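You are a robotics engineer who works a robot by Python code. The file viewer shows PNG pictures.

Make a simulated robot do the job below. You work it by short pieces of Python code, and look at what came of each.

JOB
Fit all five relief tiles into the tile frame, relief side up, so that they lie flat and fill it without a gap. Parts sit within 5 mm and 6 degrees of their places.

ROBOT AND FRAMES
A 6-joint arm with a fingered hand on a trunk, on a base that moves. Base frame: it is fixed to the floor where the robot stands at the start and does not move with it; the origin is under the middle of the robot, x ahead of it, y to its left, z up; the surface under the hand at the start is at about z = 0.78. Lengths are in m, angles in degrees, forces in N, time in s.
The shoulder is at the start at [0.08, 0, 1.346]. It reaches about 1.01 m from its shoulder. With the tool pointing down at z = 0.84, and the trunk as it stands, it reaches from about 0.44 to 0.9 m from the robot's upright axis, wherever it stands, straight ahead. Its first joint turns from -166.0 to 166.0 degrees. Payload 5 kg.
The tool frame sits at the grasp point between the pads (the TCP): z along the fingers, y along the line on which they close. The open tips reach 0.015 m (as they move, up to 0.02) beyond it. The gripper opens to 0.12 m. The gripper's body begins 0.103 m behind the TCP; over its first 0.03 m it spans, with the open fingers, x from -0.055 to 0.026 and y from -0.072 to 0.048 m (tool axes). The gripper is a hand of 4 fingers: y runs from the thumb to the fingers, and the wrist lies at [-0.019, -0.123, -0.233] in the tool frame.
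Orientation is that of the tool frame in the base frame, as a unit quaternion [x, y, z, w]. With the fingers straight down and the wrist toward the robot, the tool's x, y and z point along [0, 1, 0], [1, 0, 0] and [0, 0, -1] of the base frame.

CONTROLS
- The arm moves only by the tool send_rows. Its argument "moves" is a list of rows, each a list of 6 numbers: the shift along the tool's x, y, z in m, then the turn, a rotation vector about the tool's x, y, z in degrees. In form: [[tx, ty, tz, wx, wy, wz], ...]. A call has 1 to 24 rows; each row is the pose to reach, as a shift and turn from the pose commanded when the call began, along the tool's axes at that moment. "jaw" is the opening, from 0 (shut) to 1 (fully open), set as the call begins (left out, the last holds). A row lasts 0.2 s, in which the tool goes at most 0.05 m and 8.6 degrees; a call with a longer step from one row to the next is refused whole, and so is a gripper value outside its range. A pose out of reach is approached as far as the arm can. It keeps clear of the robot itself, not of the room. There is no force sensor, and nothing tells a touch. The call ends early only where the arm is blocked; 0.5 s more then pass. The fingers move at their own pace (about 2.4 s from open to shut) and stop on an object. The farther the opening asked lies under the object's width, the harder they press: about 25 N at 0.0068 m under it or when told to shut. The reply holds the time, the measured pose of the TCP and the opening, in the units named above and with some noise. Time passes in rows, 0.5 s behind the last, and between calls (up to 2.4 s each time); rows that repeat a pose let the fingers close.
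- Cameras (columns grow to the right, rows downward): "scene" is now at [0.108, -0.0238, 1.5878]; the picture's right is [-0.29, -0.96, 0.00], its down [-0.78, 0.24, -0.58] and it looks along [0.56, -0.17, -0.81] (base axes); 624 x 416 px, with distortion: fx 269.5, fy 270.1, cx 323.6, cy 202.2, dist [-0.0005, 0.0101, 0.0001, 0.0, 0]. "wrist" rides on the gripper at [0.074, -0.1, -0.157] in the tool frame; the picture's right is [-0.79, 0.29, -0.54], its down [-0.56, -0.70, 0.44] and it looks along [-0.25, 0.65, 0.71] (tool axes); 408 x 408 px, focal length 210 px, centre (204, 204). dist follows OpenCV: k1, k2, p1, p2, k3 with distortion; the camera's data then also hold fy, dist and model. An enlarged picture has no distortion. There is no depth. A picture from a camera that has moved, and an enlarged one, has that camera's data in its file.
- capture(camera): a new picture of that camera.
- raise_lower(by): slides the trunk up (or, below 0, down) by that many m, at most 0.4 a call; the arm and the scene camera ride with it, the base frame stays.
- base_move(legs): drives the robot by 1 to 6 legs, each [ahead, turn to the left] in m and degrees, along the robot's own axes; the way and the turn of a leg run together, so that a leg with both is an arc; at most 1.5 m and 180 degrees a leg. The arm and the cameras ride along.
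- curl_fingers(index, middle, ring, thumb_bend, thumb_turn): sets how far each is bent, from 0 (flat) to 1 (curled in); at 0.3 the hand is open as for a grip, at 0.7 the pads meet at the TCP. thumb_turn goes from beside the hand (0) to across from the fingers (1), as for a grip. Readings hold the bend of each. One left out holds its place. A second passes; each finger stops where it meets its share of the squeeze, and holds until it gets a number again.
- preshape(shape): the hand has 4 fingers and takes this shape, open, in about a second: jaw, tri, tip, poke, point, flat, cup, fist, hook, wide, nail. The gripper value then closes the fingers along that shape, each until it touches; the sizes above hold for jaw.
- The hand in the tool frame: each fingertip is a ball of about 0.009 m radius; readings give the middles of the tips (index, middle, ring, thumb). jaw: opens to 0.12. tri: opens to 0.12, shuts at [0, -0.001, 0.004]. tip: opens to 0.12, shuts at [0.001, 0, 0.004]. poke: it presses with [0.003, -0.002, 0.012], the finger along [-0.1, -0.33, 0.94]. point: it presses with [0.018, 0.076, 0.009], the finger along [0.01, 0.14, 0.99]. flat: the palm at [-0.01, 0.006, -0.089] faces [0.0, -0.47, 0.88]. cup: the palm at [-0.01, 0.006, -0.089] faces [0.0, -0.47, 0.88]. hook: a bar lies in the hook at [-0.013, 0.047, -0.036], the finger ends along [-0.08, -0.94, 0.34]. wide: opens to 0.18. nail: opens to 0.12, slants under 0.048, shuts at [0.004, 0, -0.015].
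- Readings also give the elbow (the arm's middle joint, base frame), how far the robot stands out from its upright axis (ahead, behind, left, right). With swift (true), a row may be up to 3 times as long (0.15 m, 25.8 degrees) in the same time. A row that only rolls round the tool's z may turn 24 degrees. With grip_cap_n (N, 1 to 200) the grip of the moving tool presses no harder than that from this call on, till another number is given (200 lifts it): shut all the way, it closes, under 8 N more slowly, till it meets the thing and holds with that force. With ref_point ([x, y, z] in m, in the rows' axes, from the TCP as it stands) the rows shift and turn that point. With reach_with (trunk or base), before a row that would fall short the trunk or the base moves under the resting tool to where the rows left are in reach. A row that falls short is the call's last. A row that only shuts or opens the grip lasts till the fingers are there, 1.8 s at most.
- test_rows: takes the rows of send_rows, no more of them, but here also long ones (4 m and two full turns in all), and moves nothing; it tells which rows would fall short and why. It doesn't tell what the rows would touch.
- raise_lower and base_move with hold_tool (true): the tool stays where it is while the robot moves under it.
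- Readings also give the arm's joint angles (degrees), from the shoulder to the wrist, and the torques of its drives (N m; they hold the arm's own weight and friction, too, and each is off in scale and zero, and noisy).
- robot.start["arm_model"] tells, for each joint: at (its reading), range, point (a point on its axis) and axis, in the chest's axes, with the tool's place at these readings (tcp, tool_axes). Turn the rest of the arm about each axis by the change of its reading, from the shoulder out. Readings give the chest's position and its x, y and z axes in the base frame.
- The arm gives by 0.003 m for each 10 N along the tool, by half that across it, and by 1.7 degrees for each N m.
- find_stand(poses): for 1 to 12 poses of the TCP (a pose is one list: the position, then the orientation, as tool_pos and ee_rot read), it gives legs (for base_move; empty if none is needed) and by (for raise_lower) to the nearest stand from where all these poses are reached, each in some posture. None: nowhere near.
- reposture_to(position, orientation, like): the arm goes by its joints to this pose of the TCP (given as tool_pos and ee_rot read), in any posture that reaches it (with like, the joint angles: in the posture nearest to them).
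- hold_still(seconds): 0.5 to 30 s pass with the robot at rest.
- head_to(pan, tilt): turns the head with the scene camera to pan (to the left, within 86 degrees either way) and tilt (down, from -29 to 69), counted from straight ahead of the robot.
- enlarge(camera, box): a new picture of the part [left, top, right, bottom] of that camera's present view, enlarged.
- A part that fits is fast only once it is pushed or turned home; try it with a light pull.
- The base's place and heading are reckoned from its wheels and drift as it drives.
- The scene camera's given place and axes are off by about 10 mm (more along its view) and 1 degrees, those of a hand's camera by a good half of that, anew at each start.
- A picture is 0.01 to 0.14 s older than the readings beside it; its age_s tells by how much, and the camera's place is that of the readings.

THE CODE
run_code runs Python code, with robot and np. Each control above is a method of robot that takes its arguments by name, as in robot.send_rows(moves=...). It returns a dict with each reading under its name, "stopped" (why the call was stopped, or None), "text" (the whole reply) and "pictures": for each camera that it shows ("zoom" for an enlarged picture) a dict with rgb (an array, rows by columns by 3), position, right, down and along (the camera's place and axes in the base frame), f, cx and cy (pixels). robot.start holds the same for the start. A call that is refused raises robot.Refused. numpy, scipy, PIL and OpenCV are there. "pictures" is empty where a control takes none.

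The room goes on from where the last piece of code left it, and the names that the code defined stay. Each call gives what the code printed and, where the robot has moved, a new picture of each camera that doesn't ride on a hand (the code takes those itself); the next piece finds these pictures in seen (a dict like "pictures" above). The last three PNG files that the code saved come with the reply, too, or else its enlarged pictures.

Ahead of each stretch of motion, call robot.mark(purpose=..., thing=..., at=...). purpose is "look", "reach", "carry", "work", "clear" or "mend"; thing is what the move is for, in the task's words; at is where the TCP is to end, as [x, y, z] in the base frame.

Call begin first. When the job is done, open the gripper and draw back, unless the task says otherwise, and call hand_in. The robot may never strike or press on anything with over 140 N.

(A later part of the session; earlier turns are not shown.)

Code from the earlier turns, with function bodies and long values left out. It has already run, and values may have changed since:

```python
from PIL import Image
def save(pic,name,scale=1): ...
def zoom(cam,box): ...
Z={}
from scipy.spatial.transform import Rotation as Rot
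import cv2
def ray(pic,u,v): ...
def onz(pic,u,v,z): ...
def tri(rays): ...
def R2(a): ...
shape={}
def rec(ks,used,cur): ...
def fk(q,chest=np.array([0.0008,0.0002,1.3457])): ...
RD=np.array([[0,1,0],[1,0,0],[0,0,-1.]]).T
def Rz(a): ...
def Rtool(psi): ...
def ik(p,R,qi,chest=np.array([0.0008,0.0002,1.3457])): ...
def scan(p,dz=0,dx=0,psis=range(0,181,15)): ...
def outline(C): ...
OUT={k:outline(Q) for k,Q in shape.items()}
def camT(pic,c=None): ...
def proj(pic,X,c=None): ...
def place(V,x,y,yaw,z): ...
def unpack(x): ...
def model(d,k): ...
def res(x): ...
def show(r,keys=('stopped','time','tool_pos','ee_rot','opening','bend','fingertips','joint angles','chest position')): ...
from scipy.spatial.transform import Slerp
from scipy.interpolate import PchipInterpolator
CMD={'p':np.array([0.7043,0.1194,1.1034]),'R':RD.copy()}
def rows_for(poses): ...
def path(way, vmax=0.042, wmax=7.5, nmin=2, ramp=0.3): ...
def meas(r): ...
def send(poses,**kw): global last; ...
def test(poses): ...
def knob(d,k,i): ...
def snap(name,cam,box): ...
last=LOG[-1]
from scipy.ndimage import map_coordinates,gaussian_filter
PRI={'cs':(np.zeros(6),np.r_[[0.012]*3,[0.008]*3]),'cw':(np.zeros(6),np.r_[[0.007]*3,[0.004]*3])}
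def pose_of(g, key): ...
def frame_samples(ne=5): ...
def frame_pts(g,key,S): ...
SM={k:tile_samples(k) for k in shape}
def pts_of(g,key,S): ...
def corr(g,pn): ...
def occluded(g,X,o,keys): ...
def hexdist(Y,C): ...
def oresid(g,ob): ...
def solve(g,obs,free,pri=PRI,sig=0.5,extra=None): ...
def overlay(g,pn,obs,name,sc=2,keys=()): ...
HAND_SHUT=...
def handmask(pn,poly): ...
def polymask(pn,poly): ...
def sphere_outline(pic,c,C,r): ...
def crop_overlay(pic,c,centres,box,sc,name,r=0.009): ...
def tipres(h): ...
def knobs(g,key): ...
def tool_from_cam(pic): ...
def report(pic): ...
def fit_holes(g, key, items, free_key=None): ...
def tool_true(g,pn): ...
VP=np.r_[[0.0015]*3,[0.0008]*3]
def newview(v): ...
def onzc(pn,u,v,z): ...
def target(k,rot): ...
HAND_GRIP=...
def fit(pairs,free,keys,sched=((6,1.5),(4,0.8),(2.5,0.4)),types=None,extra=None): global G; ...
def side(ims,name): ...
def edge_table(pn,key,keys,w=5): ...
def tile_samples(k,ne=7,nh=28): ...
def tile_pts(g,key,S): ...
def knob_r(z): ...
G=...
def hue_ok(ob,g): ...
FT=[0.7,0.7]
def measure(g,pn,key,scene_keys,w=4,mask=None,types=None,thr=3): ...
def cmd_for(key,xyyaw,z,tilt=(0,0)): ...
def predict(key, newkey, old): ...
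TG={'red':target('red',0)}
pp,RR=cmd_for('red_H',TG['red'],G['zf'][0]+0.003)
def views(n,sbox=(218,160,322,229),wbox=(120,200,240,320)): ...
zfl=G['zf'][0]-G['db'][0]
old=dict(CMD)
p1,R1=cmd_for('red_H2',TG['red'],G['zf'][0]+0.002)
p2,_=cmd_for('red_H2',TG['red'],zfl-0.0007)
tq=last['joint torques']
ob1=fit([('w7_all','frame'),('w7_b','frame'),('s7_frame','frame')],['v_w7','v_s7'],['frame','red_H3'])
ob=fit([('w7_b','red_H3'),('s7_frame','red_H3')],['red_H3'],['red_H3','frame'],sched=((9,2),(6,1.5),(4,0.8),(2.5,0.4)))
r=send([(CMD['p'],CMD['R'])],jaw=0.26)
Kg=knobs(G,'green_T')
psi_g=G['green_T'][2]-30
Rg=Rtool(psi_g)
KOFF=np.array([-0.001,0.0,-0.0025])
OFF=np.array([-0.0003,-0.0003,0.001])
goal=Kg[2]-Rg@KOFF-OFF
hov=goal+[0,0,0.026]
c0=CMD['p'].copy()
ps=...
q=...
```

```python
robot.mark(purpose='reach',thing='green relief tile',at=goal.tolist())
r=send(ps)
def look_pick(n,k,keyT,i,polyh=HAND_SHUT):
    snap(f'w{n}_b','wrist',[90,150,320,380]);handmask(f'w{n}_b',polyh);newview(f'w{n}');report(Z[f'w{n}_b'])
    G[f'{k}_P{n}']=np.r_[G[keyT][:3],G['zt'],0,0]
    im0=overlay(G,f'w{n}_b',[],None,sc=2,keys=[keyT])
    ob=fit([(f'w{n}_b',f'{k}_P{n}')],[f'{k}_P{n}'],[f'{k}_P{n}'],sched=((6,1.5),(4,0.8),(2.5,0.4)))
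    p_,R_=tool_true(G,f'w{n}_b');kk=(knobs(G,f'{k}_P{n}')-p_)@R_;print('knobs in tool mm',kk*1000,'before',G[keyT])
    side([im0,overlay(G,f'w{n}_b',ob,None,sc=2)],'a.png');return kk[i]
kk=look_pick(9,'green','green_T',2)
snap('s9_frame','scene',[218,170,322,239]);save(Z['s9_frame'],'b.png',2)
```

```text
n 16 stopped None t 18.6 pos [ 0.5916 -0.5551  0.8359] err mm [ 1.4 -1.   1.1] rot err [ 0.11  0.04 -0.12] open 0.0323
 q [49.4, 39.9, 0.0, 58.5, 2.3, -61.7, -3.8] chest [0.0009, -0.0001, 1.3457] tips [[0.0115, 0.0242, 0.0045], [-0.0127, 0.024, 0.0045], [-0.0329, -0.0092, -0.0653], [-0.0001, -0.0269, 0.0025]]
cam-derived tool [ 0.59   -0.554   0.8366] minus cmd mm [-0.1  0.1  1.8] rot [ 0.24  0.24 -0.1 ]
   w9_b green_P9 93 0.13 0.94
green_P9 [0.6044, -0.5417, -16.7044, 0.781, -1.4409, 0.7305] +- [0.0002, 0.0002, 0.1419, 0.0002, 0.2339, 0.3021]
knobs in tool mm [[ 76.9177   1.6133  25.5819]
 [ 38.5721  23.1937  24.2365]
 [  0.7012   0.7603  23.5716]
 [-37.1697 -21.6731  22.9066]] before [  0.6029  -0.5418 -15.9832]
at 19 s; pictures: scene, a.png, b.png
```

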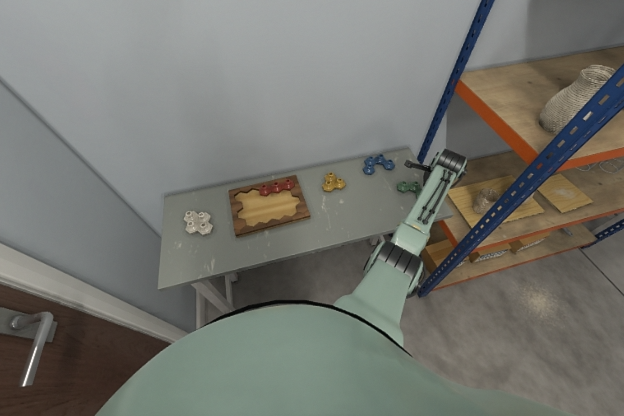

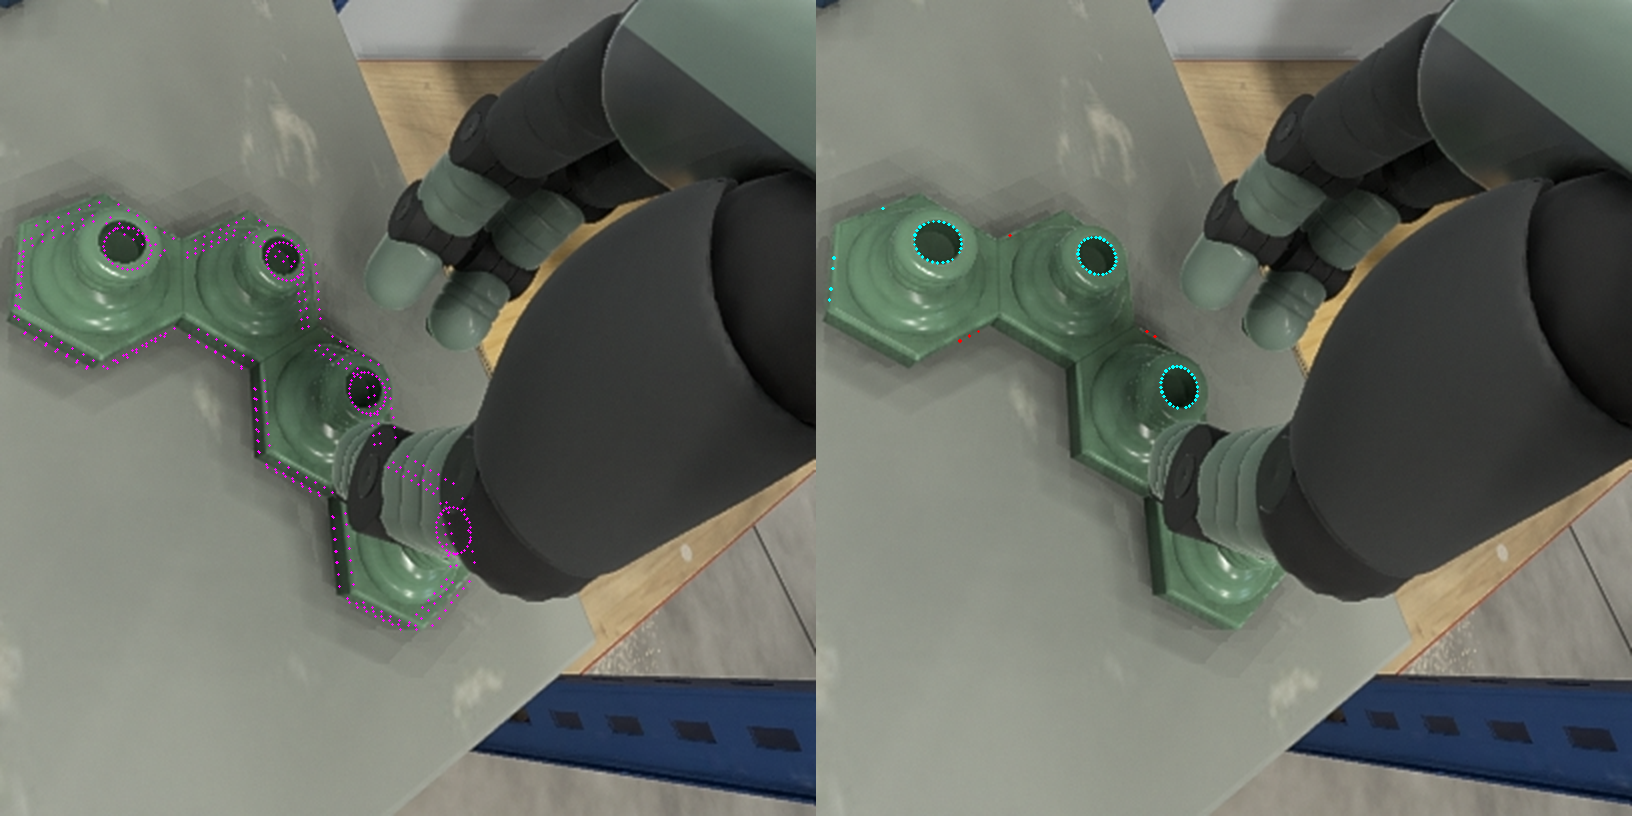

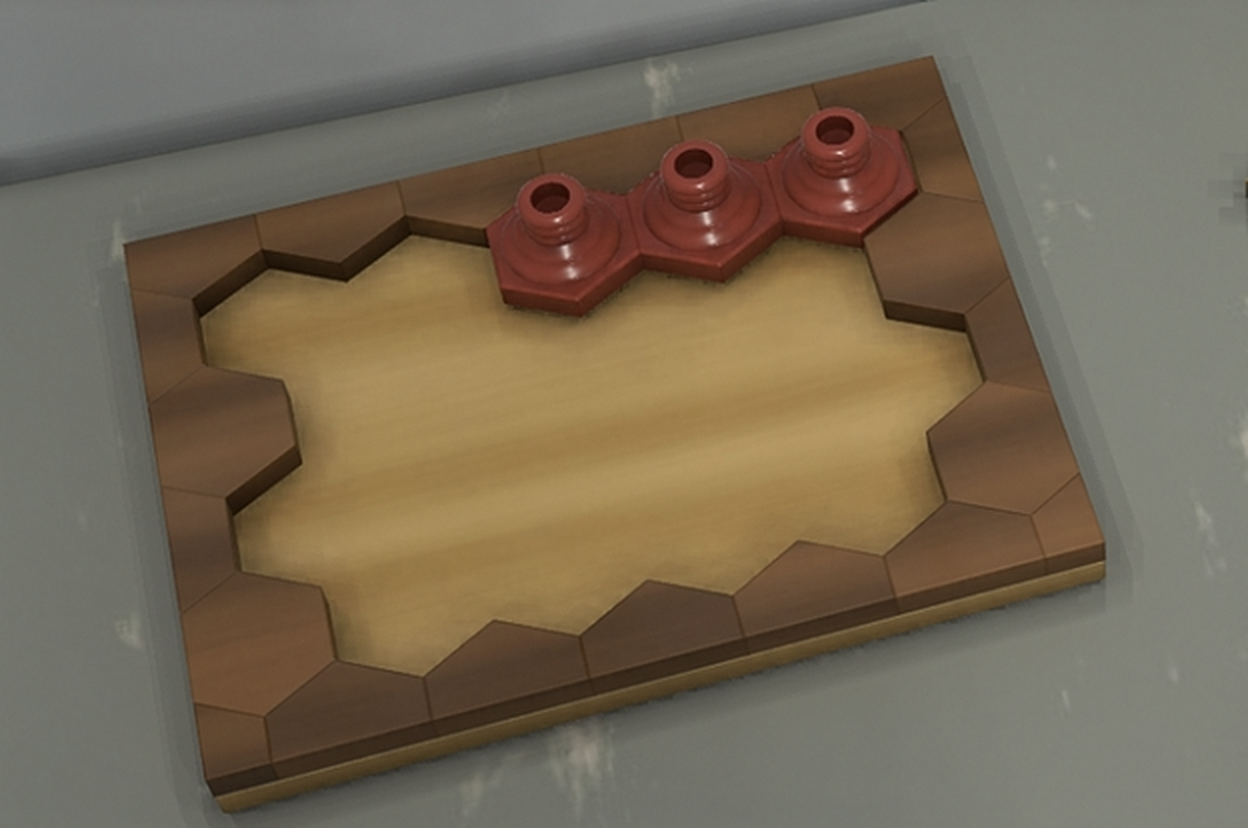

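```python
HUE={'frame':lambda H,S,V:(H>10)&(H<50)&(S>0.25),'red':lambda H,S,V:((H<29)|(H>340))&(S>0.3),'yellow':lambda H,S,V:(H>30)&(H<60)&(S>0.35),'blue':lambda H,S,V:(H>120)&(H<240)&(S>0.12),'green':lambda H,S,V:(H>60)&(H<160)&(S>0.13),'white':lambda H,S,V:(S<0.45)&(H<75)&(V>0.2)}
def hue_ok(ob,g):
    if ob is None: return None
    pic=Z[ob['pn']];k=ob['key'].split('_')[0]
    def isk(P):
        ii=np.clip(P.astype(int),0,[pic['rgb'].shape[1]-1,pic['rgb'].shape[0]-1]);rgb=pic['sm'][ii[:,1],ii[:,0]]
        return HUE[k](*cv2.cvtColor((rgb[None]/255).astype(np.float32),cv2.COLOR_RGB2HSV)[0].T)
    ok=isk(ob['m']+ob['n']*2.5)|isk(ob['m']-ob['n']*2.5)
    return dict(ob,S=ob['S'][ok],n=ob['n'][ok],m=ob['m'][ok])
G['red_F']=G['red_H3'][:3].copy();newview('s9');PRI['v_s9']=(np.zeros(6),VP/4)
fit([('s9_frame','frame'),('s9_frame','red_F')],['v_s9','red_F'],['frame','red_F'],sched=((4,0.8),(2.5,0.4)))
ob=fit([('w9_b','green_P9')],['green_P9'],['green_P9'])
p_,R_=tool_true(G,'w9_b');kk=(knobs(G,'green_P9')-p_)@R_;print(kk*1000)
goal=CMD['p']+R_@(kk[2]-KOFF);print(goal)
assert np.linalg.norm(goal[:2]-CMD['p'][:2])<0.004
c0=CMD['p'].copy();dd=goal-c0
r=send([(c0+dd*[a,a,b],Rg) for a,b in[(0.5,0.1),(1,0.35),(1,0.68),(1,0.92),(1,1)]])
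print(r['joint torques'])
kk=look_pick(10,'green','green_P9',2)
```

```text
s9_frame frame 208 0.08 0.99
   s9_frame red_F 153 0.12 0.87
v_s9 [-0.0001, -0.0, 0.0, 0.0, 0.0, -0.0] +- [0.0002, 0.0002, 0.0002, 0.0002, 0.0002, 0.0001]
red_F [0.7608, -0.0398, 1.827] +- [0.0001, 0.0, 0.0684]
   w9_b green_P9 173 0.13 0.9
green_P9 [0.6046, -0.5406, -15.905, 0.7815, 0.2155, 0.0286] +- [0.0001, 0.0001, 0.0743, 0.0001, 0.13, 0.1234]
[[ 76.8626   0.5272  23.4266]
 [ 38.8061  22.6543  23.4528]
 [  0.6154   0.76    23.6044]
 [-37.5752 -21.1342  23.756 ]]
[ 0.5917 -0.5534  0.8087]
n 5 stopped None t 20.0 pos [ 0.5925 -0.554   0.8096] err mm [ 0.8 -0.6  0.9] rot err [0.11 0.04 0.03] open 0.0323
 q [49.2, 40.0, 0.0, 53.7, 2.3, -56.9, -3.8] chest [0.0008, -0.0001, 1.3457] tips [[0.0115, 0.0242, 0.0045], [-0.0127, 0.024, 0.0045], [-0.0329, -0.0092, -0.0653], [-0.0001, -0.0269, 0.0025]]
[-0.28, 29.24, 0.93, 9.84, 0.29, 1.19, 0.05]
cam-derived tool [ 0.5918 -0.5536  0.808 ] minus cmd mm [ 0.1 -0.2 -0.7] rot [0.15 0.14 0.01]
   w10_b green_P10 142 0.16 0.85
green_P10 [0.6045, -0.5413, -16.0239, 0.7798, -0.0981, 0.1984] +- [0.0001, 0.0001, 0.0793, 0.0001, 0.1391, 0.1235]
knobs in tool mm [[ 74.9807   0.0889  -3.1311]
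 [ 36.8376  22.0655  -3.3287]
 [ -1.2664   0.0206  -3.4181]
 [-39.3705 -22.0243  -3.5075]] before [  0.6046  -0.5406 -15.905    0.7815   0.2155   0.0286]
at 20 s; pictures: scene, a.png
```

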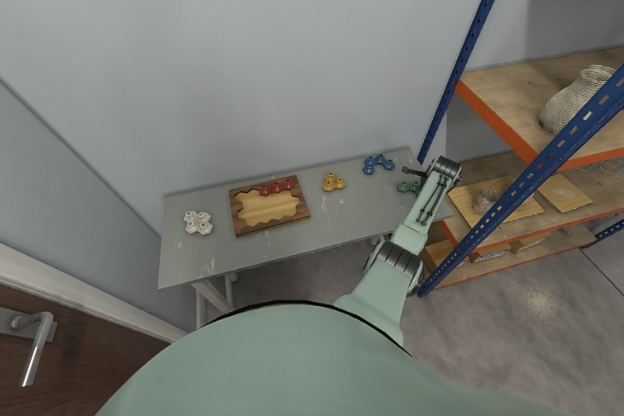

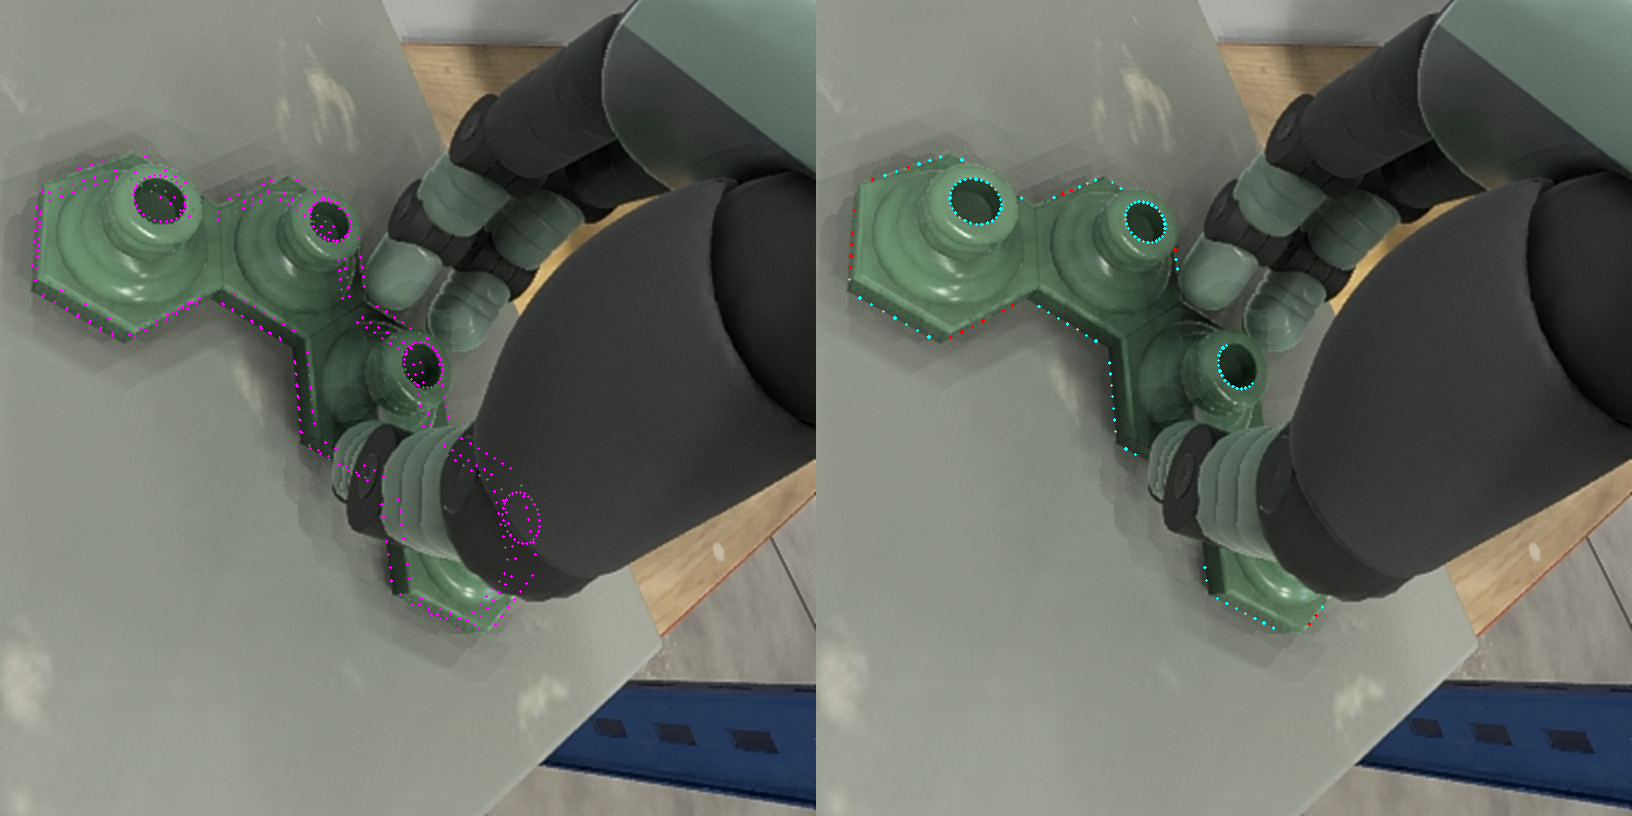

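```python
r=send([(CMD['p'],CMD['R'])],jaw=0,grip_cap_n=15)
TG['green']=target('green',60);print(TG)
robot.mark(purpose='carry',thing='green relief tile',at=[0.7206,-0.019,0.821])
old=dict(CMD);c0=CMD['p'].copy()
r=send([(c0+[0,0,h],Rg) for h in(0.004,0.012,0.022,0.028,0.03)])
predict('green_P10','green_L',old)
snap('w11_b','wrist',[90,150,320,380]);handmask('w11_b',HAND_GRIP);newview('w11');report(Z['w11_b'])
overlay(G,'w11_b',[],'a.png',sc=3,keys=['green_L'])
```

```text
n 1 stopped None t 21.3 pos [ 0.5926 -0.5541  0.8101] err mm [ 0.9 -0.7  1.4] rot err [0.   0.   0.03] open 0.013
 q [49.2, 40.0, 0.0, 53.8, 2.3, -57.0, -3.8] chest [0.0007, -0.0, 1.3457] tips [[0.0109, 0.0112, 0.0057], [-0.0119, 0.0175, 0.0041], [-0.0329, -0.0079, -0.0656], [-0.0003, -0.0193, 0.0036]]
{'red': array([ 0.7602, -0.0398,  1.8162]), 'green': array([ 0.7113, -0.0028, 61.8162])}
n 5 stopped None t 22.7 pos [ 0.5928 -0.5549  0.839 ] err mm [ 1.1 -1.5  0.3] rot err [0.06 0.15 0.03] open 0.0104
 q [49.2, 39.9, 0.0, 59.0, 2.1, -62.1, -3.6] chest [0.001, -0.0003, 1.3457] tips [[0.011, 0.0115, 0.005], [-0.0118, 0.014, 0.0033], [-0.0325, -0.0048, -0.078], [-0.0012, -0.0162, 0.003]]
cam-derived tool [ 0.5923 -0.5548  0.8395] minus cmd mm [ 0.6 -1.4  0.8] rot [ 0.16  0.18 -0.04]
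at 23 s; pictures: scene, a.png
```

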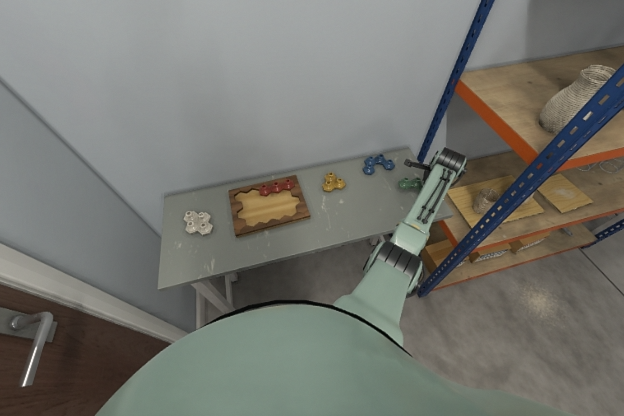

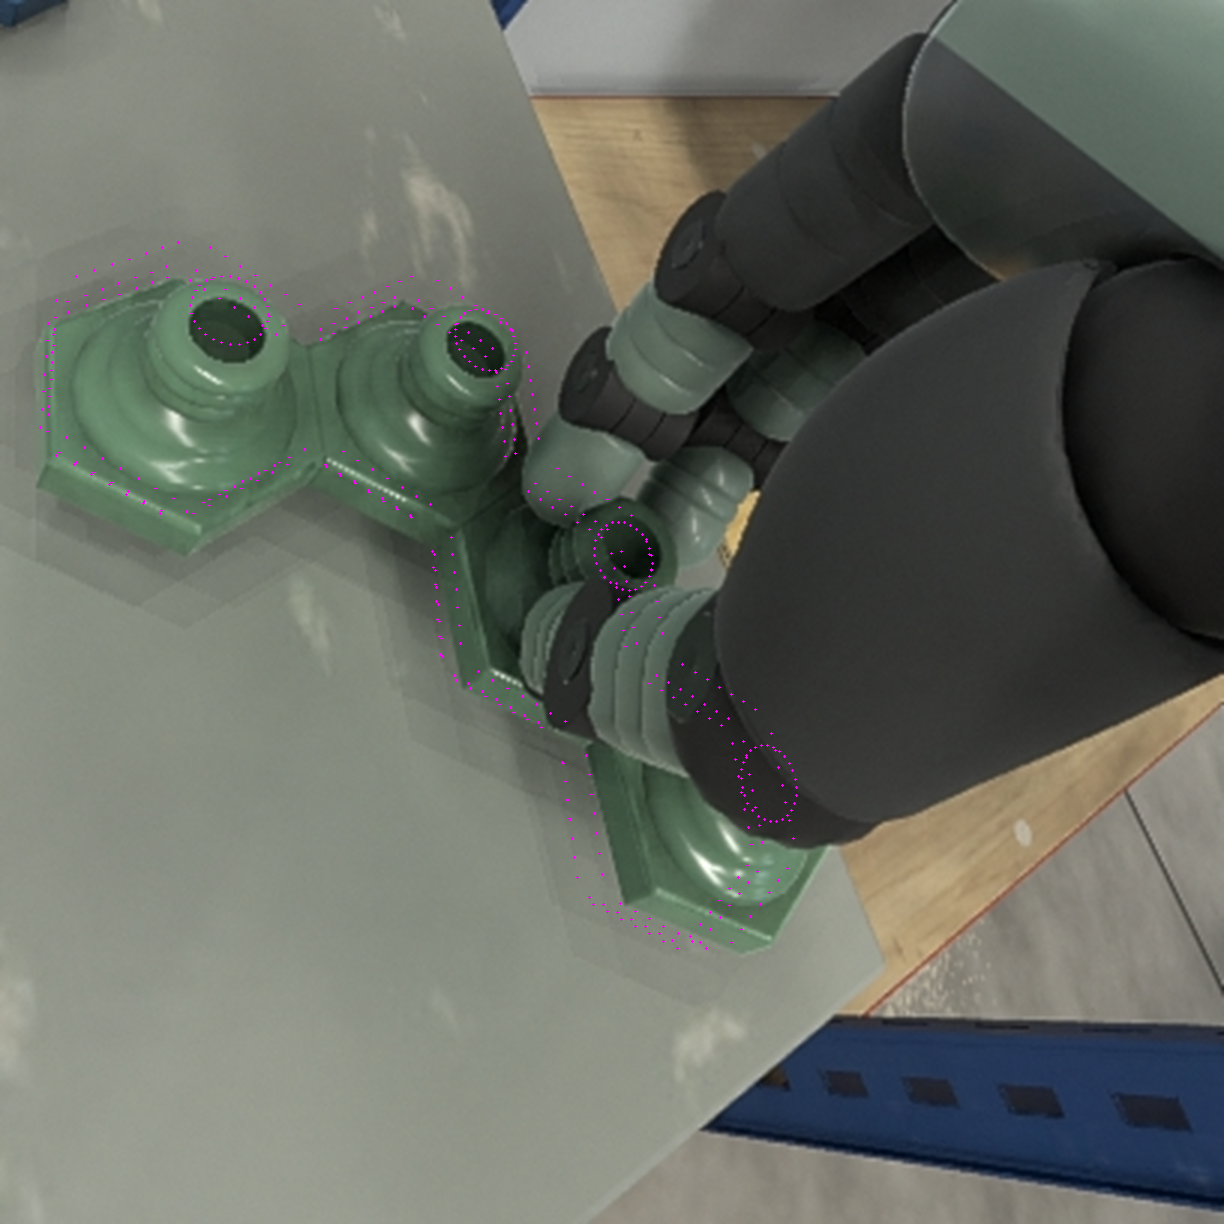

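```python
WIDE=((9,2),(6,1.5),(4,0.8),(2.5,0.4))
fit_holes(G,'green_L',[('w11_b',0,227/3,330/3),('w11_b',1,475/3,349/3),('w11_b',2,630/3,549/3)])
ob=fit([('w11_b','green_L')],['green_L'],['green_L'],sched=WIDE)
overlay(G,'w11_b',ob,'a.png',sc=3)
def inhand(pn,key):
    p_,R_=tool_true(G,pn);Rc,oc=pose_of(G,key);return R_.T@Rc,R_.T@(oc-p_)
def tool_for(IH,xyyaw,z):
    Rt=Rz(xyyaw[2])@IH[0].T;return np.r_[xyyaw[:2],z]-Rt@IH[1],Rt
def set_pose(key,Rn,on):
    zax=Rn[:,2];ax=np.cross([0,0,1],zax);rv=ax/(np.linalg.norm(ax)+1e-12)*np.arccos(np.clip(zax[2],-1,1))
    Ry=Rot.from_rotvec(rv).as_matrix().T@Rn
    G[key]=np.r_[on[:2],np.degrees(np.arctan2(Ry[1,0],Ry[0,0])),on[2],np.degrees(rv[:2])]
def clearance(ps,IH,k,others):
    # lowest gap between the held tile's underside and what stands below it, along a path
    V,O,N=OUT[k];B=np.c_[np.r_[V,shape[k]]*G['p'][0],np.zeros(len(V)+len(shape[k]))];out=[]
    KK=np.concatenate([knobs(G,o) for o in others]) if others else np.zeros((1,3))
    for p,R in ps:
        X=(B@IH[0].T+IH[1])@R.T+p
        Xl=(X[:,:2]-G['frame'][:2])@R2(G['frame'][2]);h=np.where((np.abs(Xl[:,0])<0.105)&(np.abs(Xl[:,1])<0.135),G['zf'][0],G['zt'][0])
        D=np.linalg.norm(X[:,None,:2]-KK[None,:,:2],axis=2);h=np.maximum(h,np.where(D<0.019,KK[None,:,2],0).max(1))
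        out.append((round((X[:,2]-h).min()*1000),round(X[:,0].max(),3)))
    return out
IH=inhand('w11_b','green_L')
pe,Re=tool_for(IH,TG['green'],G['zf'][0]+0.007);pe=pe-OFF;print(pe,Rot.from_matrix(Re@RD.T).as_euler('zyx',degrees=True))
c0=CMD['p'].copy();sl=Slerp([0,1],Rot.from_matrix([CMD['R'],Re]));Rf=lambda f: sl(f).as_matrix()
ps=path([(c0*0.9+pe*0.1+[0,0,0.028],Rf(0.08)),(c0*0.55+pe*0.45+[-0.02,0,0.04],Rf(0.5)),(c0*0.12+pe*0.88+[-0.015,0,0.042],Rf(0.95)),(pe+[-0.005,0,0.028],Re),(pe,Re)],vmax=0.04,wmax=6.5)
print(clearance(ps,IH,'green',['yellow_T','blue_T','red_F']))
q=np.array(last['joint angles'])
for p,R in ps:
    q,e=ik(p,R,q);print(p,q.round(0),round(e,2))
test(ps)
```

```text
green_L [  0.6027  -0.5418 -12.5767   0.8084   2.0774   3.3913] [-0.2  0.4  0.7 -0.6 -0.5  0.2  0.7  1.1]
   w11_b green_L 161 0.14 0.93
green_L [0.6008, -0.5417, -13.3117, 0.8089, 3.2266, 7.4113] +- [0.0001, 0.0001, 0.0799, 0.0001, 0.1466, 0.1065]
[ 0.7194 -0.0174  0.8385] [29.3702 -4.8084  6.2188]
[(24, np.float64(0.665)), (37, np.float64(0.668)), (50, np.float64(0.672)), (54, np.float64(0.671)), (58, np.float64(0.673)), (61, np.float64(0.674)), (63, np.float64(0.675)), (65, np.float64(0.677)), (66, np.float64(0.68)), (67, np.float64(0.687)), (47, np.float64(0.694)), (47, np.float64(0.701)), (47, np.float64(0.709)), (48, np.float64(0.717)), (45, np.float64(0.727)), (36, np.float64(0.742)), (14, np.float64(0.748)), (6, np.float64(0.748))]
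[ 0.5934 -0.5471  0.8429] [ 49.  39.   0.  61.   3. -63.  -4.] 0.0
[ 0.5983 -0.5283  0.8553] [ 48.  37.   0.  66.   3. -67.  -5.] 0.0
[ 0.6053 -0.4952  0.8673] [ 46.  35.   0.  73.   5. -71.  -7.] 0.0
[ 0.6107 -0.4594  0.8714] [ 45.  32.   0.  78.   9. -73. -11.] 0.0
[ 0.6151 -0.4225  0.8744] [ 44.  29.   0.  83.  12. -76. -15.] 0.0
[ 0.6193 -0.3849  0.8765] [ 42.  27.   0.  87.  15. -78. -19.] 0.0
[ 0.6239 -0.3472  0.8779] [ 40.  25.   0.  90.  18. -80. -22.] 0.0
[ 0.6296 -0.3097  0.8787] [ 38.  24.   0.  92.  21. -81. -26.] 0.0
[ 0.6369 -0.2719  0.8792] [ 35.  22.   0.  94.  23. -83. -28.] 0.0
[ 0.6454 -0.2344  0.8796] [ 33.  22.   0.  95.  25. -83. -30.] 0.0
[ 0.6548 -0.1971  0.88  ] [ 30.  21.   0.  96.  27. -84. -32.] 0.0
[ 0.665  -0.16    0.8803] [ 27.  21.   0.  95.  28. -84. -34.] 0.0
[ 0.676  -0.1231  0.8804] [ 23.  22.   0.  94.  30. -84. -36.] 0.0
[ 0.6876 -0.0864  0.8805] [ 20.  23.   0.  93.  31. -84. -38.] 0.0
[ 0.6995 -0.0499  0.8781] [ 16.  23.   0.  92.  31. -82. -37.] 0.0
[ 0.7132 -0.018   0.8682] [ 13.  24.   0.  89.  30. -79. -37.] 0.0
[ 0.7186 -0.0174  0.8461] [ 13.  24.   0.  85.  31. -76. -40.] 0.0
[ 0.7194 -0.0174  0.8385] [ 13.  24.   0.  84.  31. -75. -40.] 0.0
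every row is in reach
fingertips at the last pose, as now bent (base frame): [[0.724, -0.002, 0.836], [0.739, -0.021, 0.837], [0.725, -0.057, 0.914], [0.706, -0.026, 0.834]]
at 23 s; pictures: scene, a.png
```

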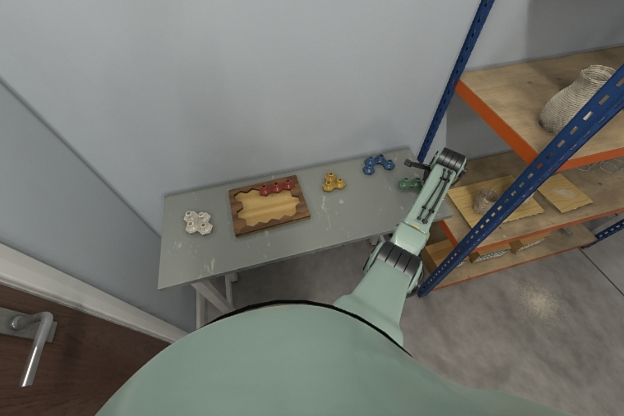

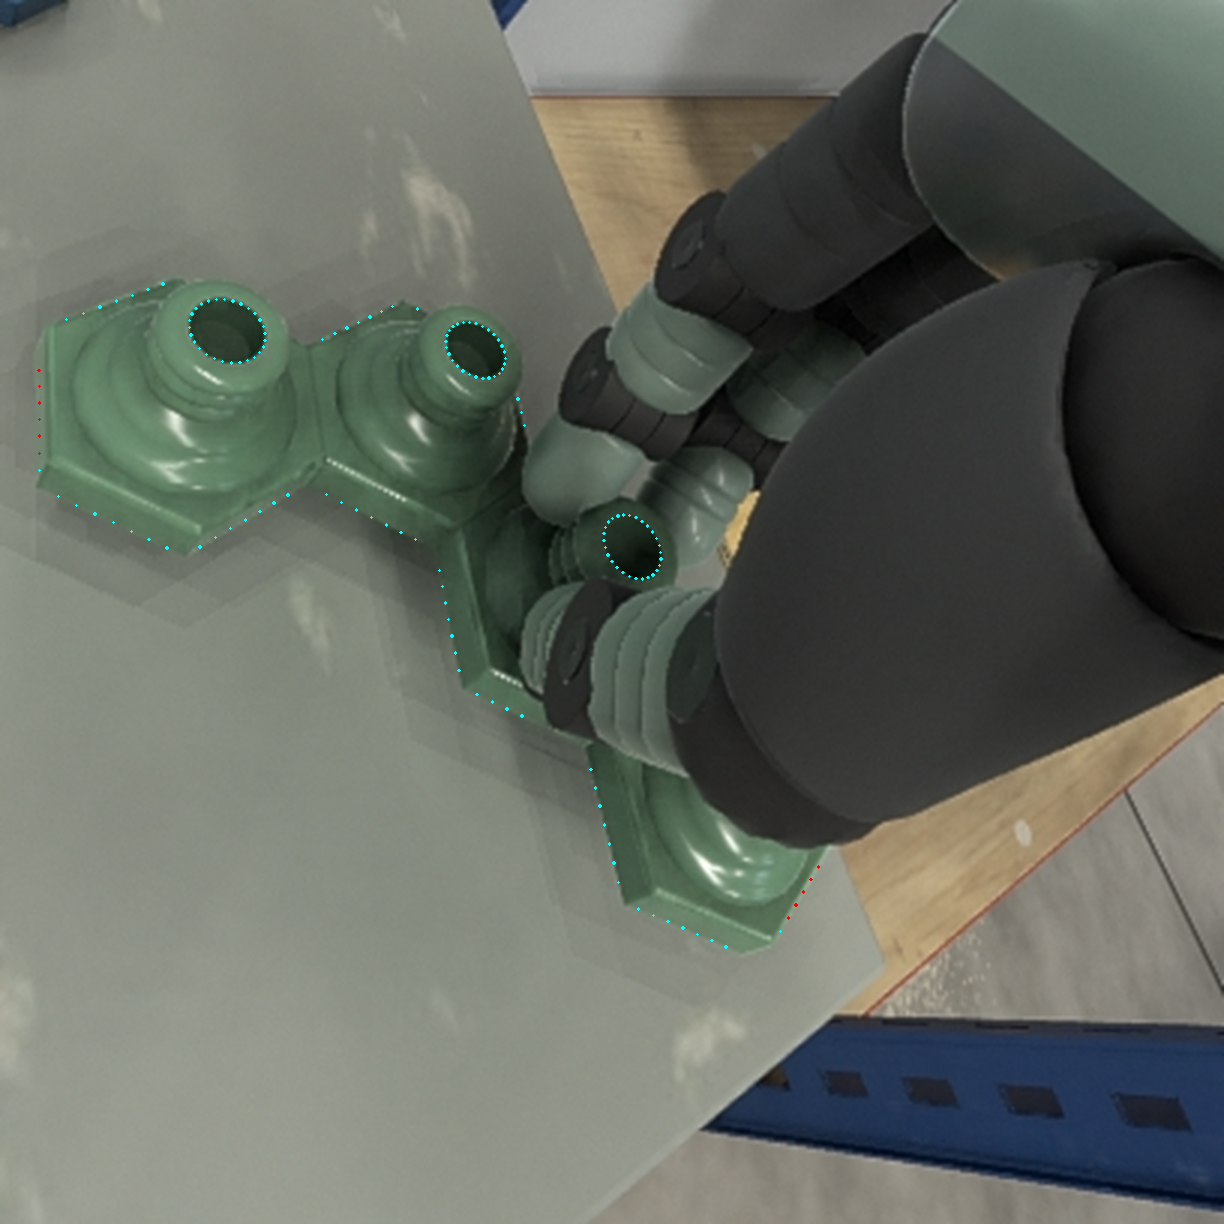

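```python
def path(way,vmax=0.042,wmax=7.0,acc=0.012,dec=0.007,alat=0.012,nmin=2):
    P=np.array([CMD['p']]+[w[0] for w in way]);Rs=Rot.from_matrix([CMD['R']]+[w[1] for w in way])
    kk_=vmax/wmax
    seg=np.maximum(np.linalg.norm(np.diff(P,axis=0),axis=1),np.degrees((Rs[1:]*Rs[:-1].inv()).magnitude())*kk_)+1e-6
    u=np.r_[0,np.cumsum(seg)];fp=PchipInterpolator(u,P);sl=Slerp(u,Rs)
    uu=np.linspace(0,u[-1],800);PP=fp(uu);RR=sl(np.clip(uu,0,u[-1]))
    ds=np.maximum(np.linalg.norm(np.diff(PP,axis=0),axis=1),np.degrees((RR[1:]*RR[:-1].inv()).magnitude())*kk_)+1e-9
    s=np.r_[0,np.cumsum(ds)];d1=np.gradient(PP,s,axis=0);kap=gaussian_filter(np.linalg.norm(np.gradient(d1,s,axis=0),axis=1),8)
    v=np.minimum(vmax,np.sqrt(alat/(kap+1e-9)));v[0]=v[-1]=1e-4
    for i in range(1,len(v)): v[i]=min(v[i],np.sqrt(v[i-1]**2+2*acc*ds[i-1]))
    for i in range(len(v)-2,-1,-1): v[i]=min(v[i],np.sqrt(v[i+1]**2+2*dec*ds[i]))
    t=np.r_[0,np.cumsum(2*ds/(v[1:]+v[:-1]))];n=max(nmin,int(np.ceil(t[-1])))
    us=np.interp(np.arange(1,n+1)/n*t[-1],t,uu);us=np.clip(us,0,u[-1]);us[-1]=u[-1]
    return [(fp(a),sl(a).as_matrix()) for a in us]
ps=path([(c0*0.9+pe*0.1+[0,0,0.028],Rf(0.08)),(c0*0.55+pe*0.45+[-0.02,0,0.04],Rf(0.5)),(c0*0.12+pe*0.88+[-0.015,0,0.04],Rf(0.95)),(pe+[-0.004,-0.004,0.024],Re),(pe,Re)],vmax=0.04,wmax=6.5)
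cl=clearance(ps,IH,'green',['yellow_T','blue_T','red_F']);print(len(ps),[c[0] for c in cl]);assert len(ps)<=24 and min(c[0] for c in cl)>4
robot.mark(purpose='carry',thing='green relief tile',at=(pe-[0,0,0.0166]).tolist())
r=send(ps)
def views(n,sbox=(218,160,322,229),wbox=(90,170,290,370)):
    snap(f'w{n}_b','wrist',wbox);snap(f'w{n}_all','wrist',[0,100,308,408]);snap(f's{n}_frame','scene',sbox)
    for pn in[f'w{n}_b',f'w{n}_all']: handmask(pn,HAND_GRIP)
    newview(f'w{n}');newview(f's{n}');PRI[f'v_s{n}']=(np.zeros(6),VP/4);report(Z[f'w{n}_b'])
def assess(n,k,placed,scene=False):
    global IH
    key=f'{k}_H{n}';p_,R_=tool_true(G,f'w{n}_b');set_pose(key,R_@IH[0],p_+R_@IH[1])
    keys=['frame',key]+placed
    ob1=fit([(f'w{n}_all','frame'),(f'w{n}_b','frame')],[f'v_w{n}'],keys)
    p_,R_=tool_true(G,f'w{n}_b');set_pose(key,R_@IH[0],p_+R_@IH[1])
    ob=fit([(f'w{n}_b',key)],[key],keys,sched=WIDE)
    IH=inhand(f'w{n}_b',key)
    print('error to target mm/deg',((G[key][:2]-TG[k][:2])*1000).round(2),round((G[key][2]-TG[k][2]+180)%360-180,2),'above floor mm',round((G[key][3]-zfl)*1000,2),'tilt',G[key][4:].round(2))
    overlay(G,f'w{n}_b',ob+ob1,'a.png',sc=3)
    obs=[hue_ok(measure(G,f's{n}_frame',kx,keys,w=3),G) for kx in[key]+placed]
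    side([overlay(G,f'w{n}_all',ob1,None,sc=2),overlay(G,f's{n}_frame',obs,None,sc=2)],'b.png');Image.open('b.png').save('b.png')
    return key
views(12);key=assess(12,'green',['red_F'])
```

```text
21 [23, 33, 45, 51, 55, 59, 62, 64, 65, 65, 46, 46, 45, 45, 46, 43, 38, 32, 19, 9, 6]
n 21 stopped None t 27.1 pos [ 0.719  -0.0182  0.8393] err mm [-0.4 -0.8  0.8] rot err [ 0.16  0.02 -0.1 ] open 0.0104
 q [12.8, 23.8, 0.0, 83.5, 31.0, -75.2, -40.1] chest [0.0012, -0.0, 1.3457] tips [[0.011, 0.0115, 0.005], [-0.0118, 0.014, 0.0033], [-0.0325, -0.0048, -0.078], [-0.0012, -0.0162, 0.003]]
cam-derived tool [ 0.7192 -0.0187  0.8384] minus cmd mm [-0.2 -1.2 -0.1] rot [ 0.13  0.09 -0.05]
   w12_all frame 211 0.11 0.91
   w12_b frame 105 0.13 0.93
v_w12 [0.0012, 0.0006, -0.0008, -0.001, -0.0009, -0.0008] +- [0.0005, 0.0006, 0.0004, 0.0002, 0.0001, 0.0001]
   w12_b green_H12 148 0.13 0.99
green_H12 [0.7101, -0.0034, 62.7768, 0.8091, -1.2437, -0.3845] +- [0.0001, 0.0, 0.0687, 0.0001, 0.077, 0.129]
error to target mm/deg [-1.21 -0.58] 0.96 above floor mm 16.17 tilt [-1.24 -0.38]
at 27 s; pictures: scene, a.png
```

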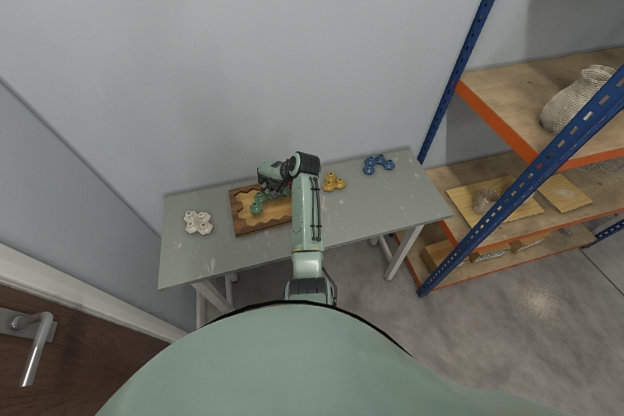

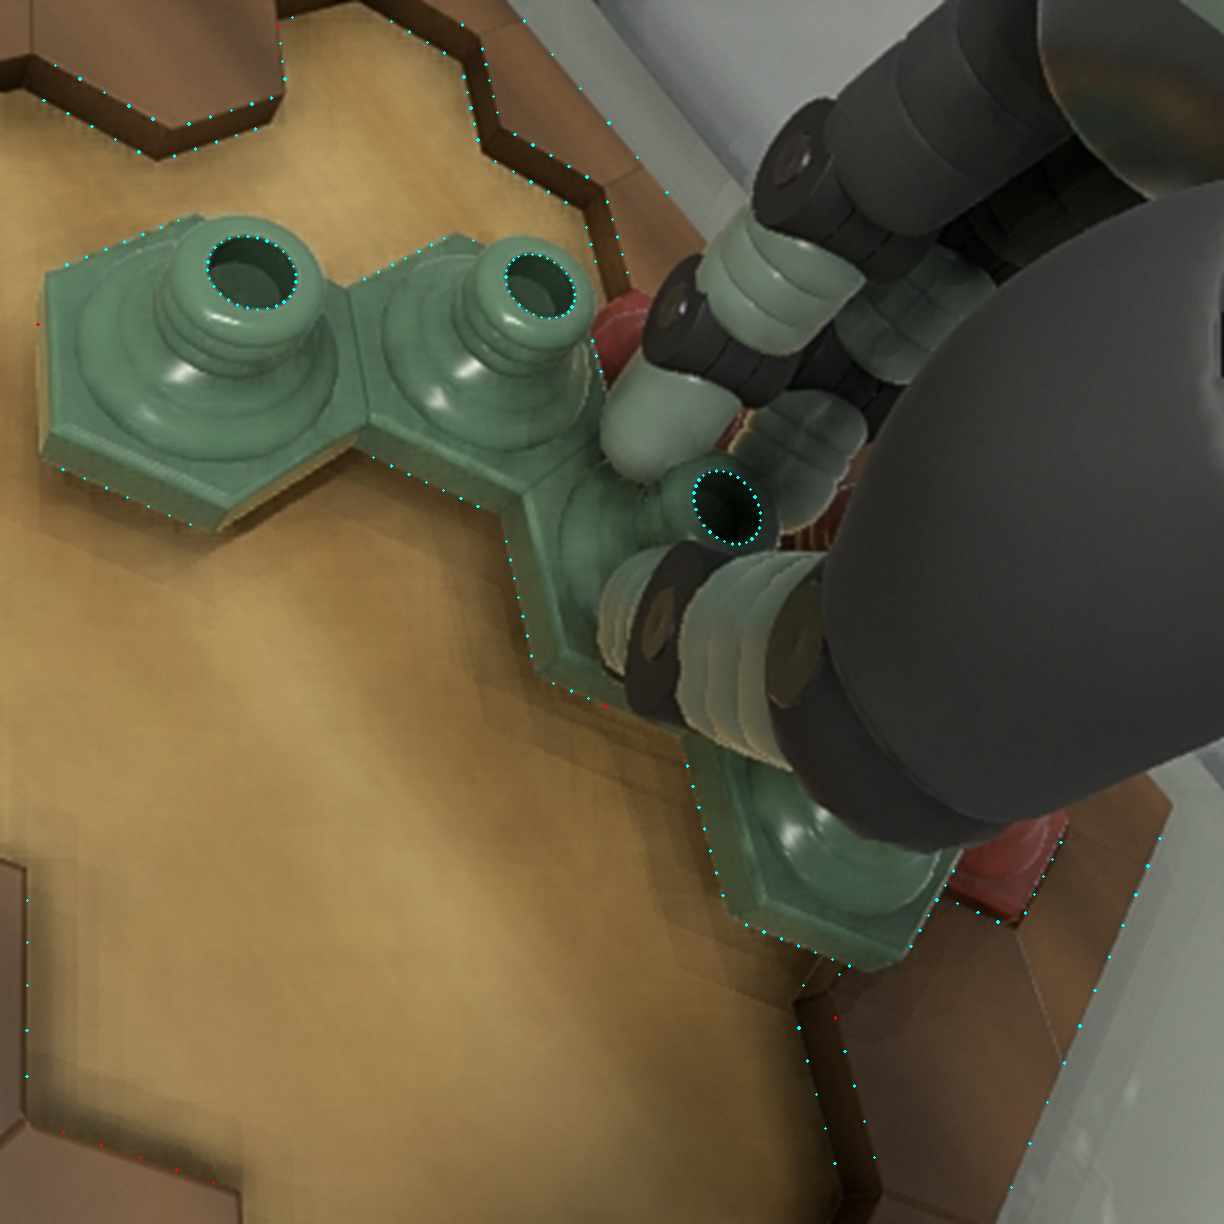

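```python
def cross(n,k,placed):
    key=f'{k}_H{n}';G['%s_X'%k]=G[key].copy()
    fit([(f's{n}_frame','frame')],[f'v_s{n}'],['frame',key]+placed,sched=((3,0.5),))
    fit([(f'w{n}_b','%s_X'%k),(f's{n}_frame','%s_X'%k)],['%s_X'%k],['frame','%s_X'%k]+placed,sched=((3,0.5),(2.5,0.4)))
    print('diff',(G['%s_X'%k]-G[key])*[1000,1000,1,1000,1,1])
cross(12,'green',['red_F'])
def insert(key,k,aim=None,press=0.0008):
    aim=TG[k] if aim is None else aim
    h=G[key][3]
    p1,R1=cmd_for(key,aim,h);p2,_=cmd_for(key,aim,zfl-press)
    return [(p1+(p2-p1)*f,R1) for f in(0.05,0.18,0.36,0.55,0.75,0.92,1)]
ps=insert(key,'green')
robot.mark(purpose='carry',thing='green relief tile',at=ps[-1][0].tolist())
tq=last['joint torques'];r=send(ps);print(tq,r['joint torques'])
views(13);key=assess(13,'green',['red_F']);save(Z['s13_frame'],'b.png',2)
```

```text
s12_frame frame 133 0.08 0.97
v_s12 [0.0, -0.0, 0.0, -0.0, 0.0, -0.0] +- [0.0002, 0.0002, 0.0003, 0.0002, 0.0002, 0.0002]
   w12_b green_X 148 0.15 0.99
   s12_frame green_X 180 0.14 0.94
green_X [0.7102, -0.0033, 62.8183, 0.8091, -1.2324, -0.3727] +- [0.0001, 0.0, 0.0509, 0.0001, 0.0602, 0.0876]
diff [ 0.0335  0.0355  0.0415 -0.0087  0.0112  0.0118]
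n 7 stopped None t 28.9 pos [ 0.7211 -0.0185  0.8228] err mm [ 0.5 -0.8  1.7] rot err [-0.12 -0.31 -0.18] open 0.0103
 q [13.1, 23.5, 0.0, 81.0, 31.9, -72.4, -40.6] chest [0.0007, 0.0001, 1.3457] tips [[0.011, 0.0115, 0.005], [-0.0104, 0.0158, 0.0039], [-0.0325, -0.0048, -0.078], [-0.0005, -0.0164, 0.0033]]
[-0.06, 23.29, 0.11, 10.67, 1.51, 1.13, 0.07] [-1.5, 23.03, 0.56, 10.29, 1.26, 0.87, 0.14]
cam-derived tool [ 0.7199 -0.0186  0.8223] minus cmd mm [-0.7 -1.   1.2] rot [-0.01 -0.28 -0.03]
   w13_all frame 215 0.11 0.9
   w13_b frame 96 0.11 0.88
v_w13 [0.0001, 0.0012, -0.0003, -0.0006, -0.0008, -0.0004] +- [0.0005, 0.0006, 0.0004, 0.0001, 0.0001, 0.0001]
   w13_b green_H13 150 0.12 0.98
green_H13 [0.7115, -0.003, 62.7088, 0.793, -0.1475, -0.1625] +- [0.0001, 0.0, 0.0674, 0.0001, 0.0787, 0.1165]
error to target mm/deg [ 0.21 -0.19] 0.89 above floor mm 0.08 tilt [-0.15 -0.16]
at 29 s; pictures: scene, a.png, b.png
```

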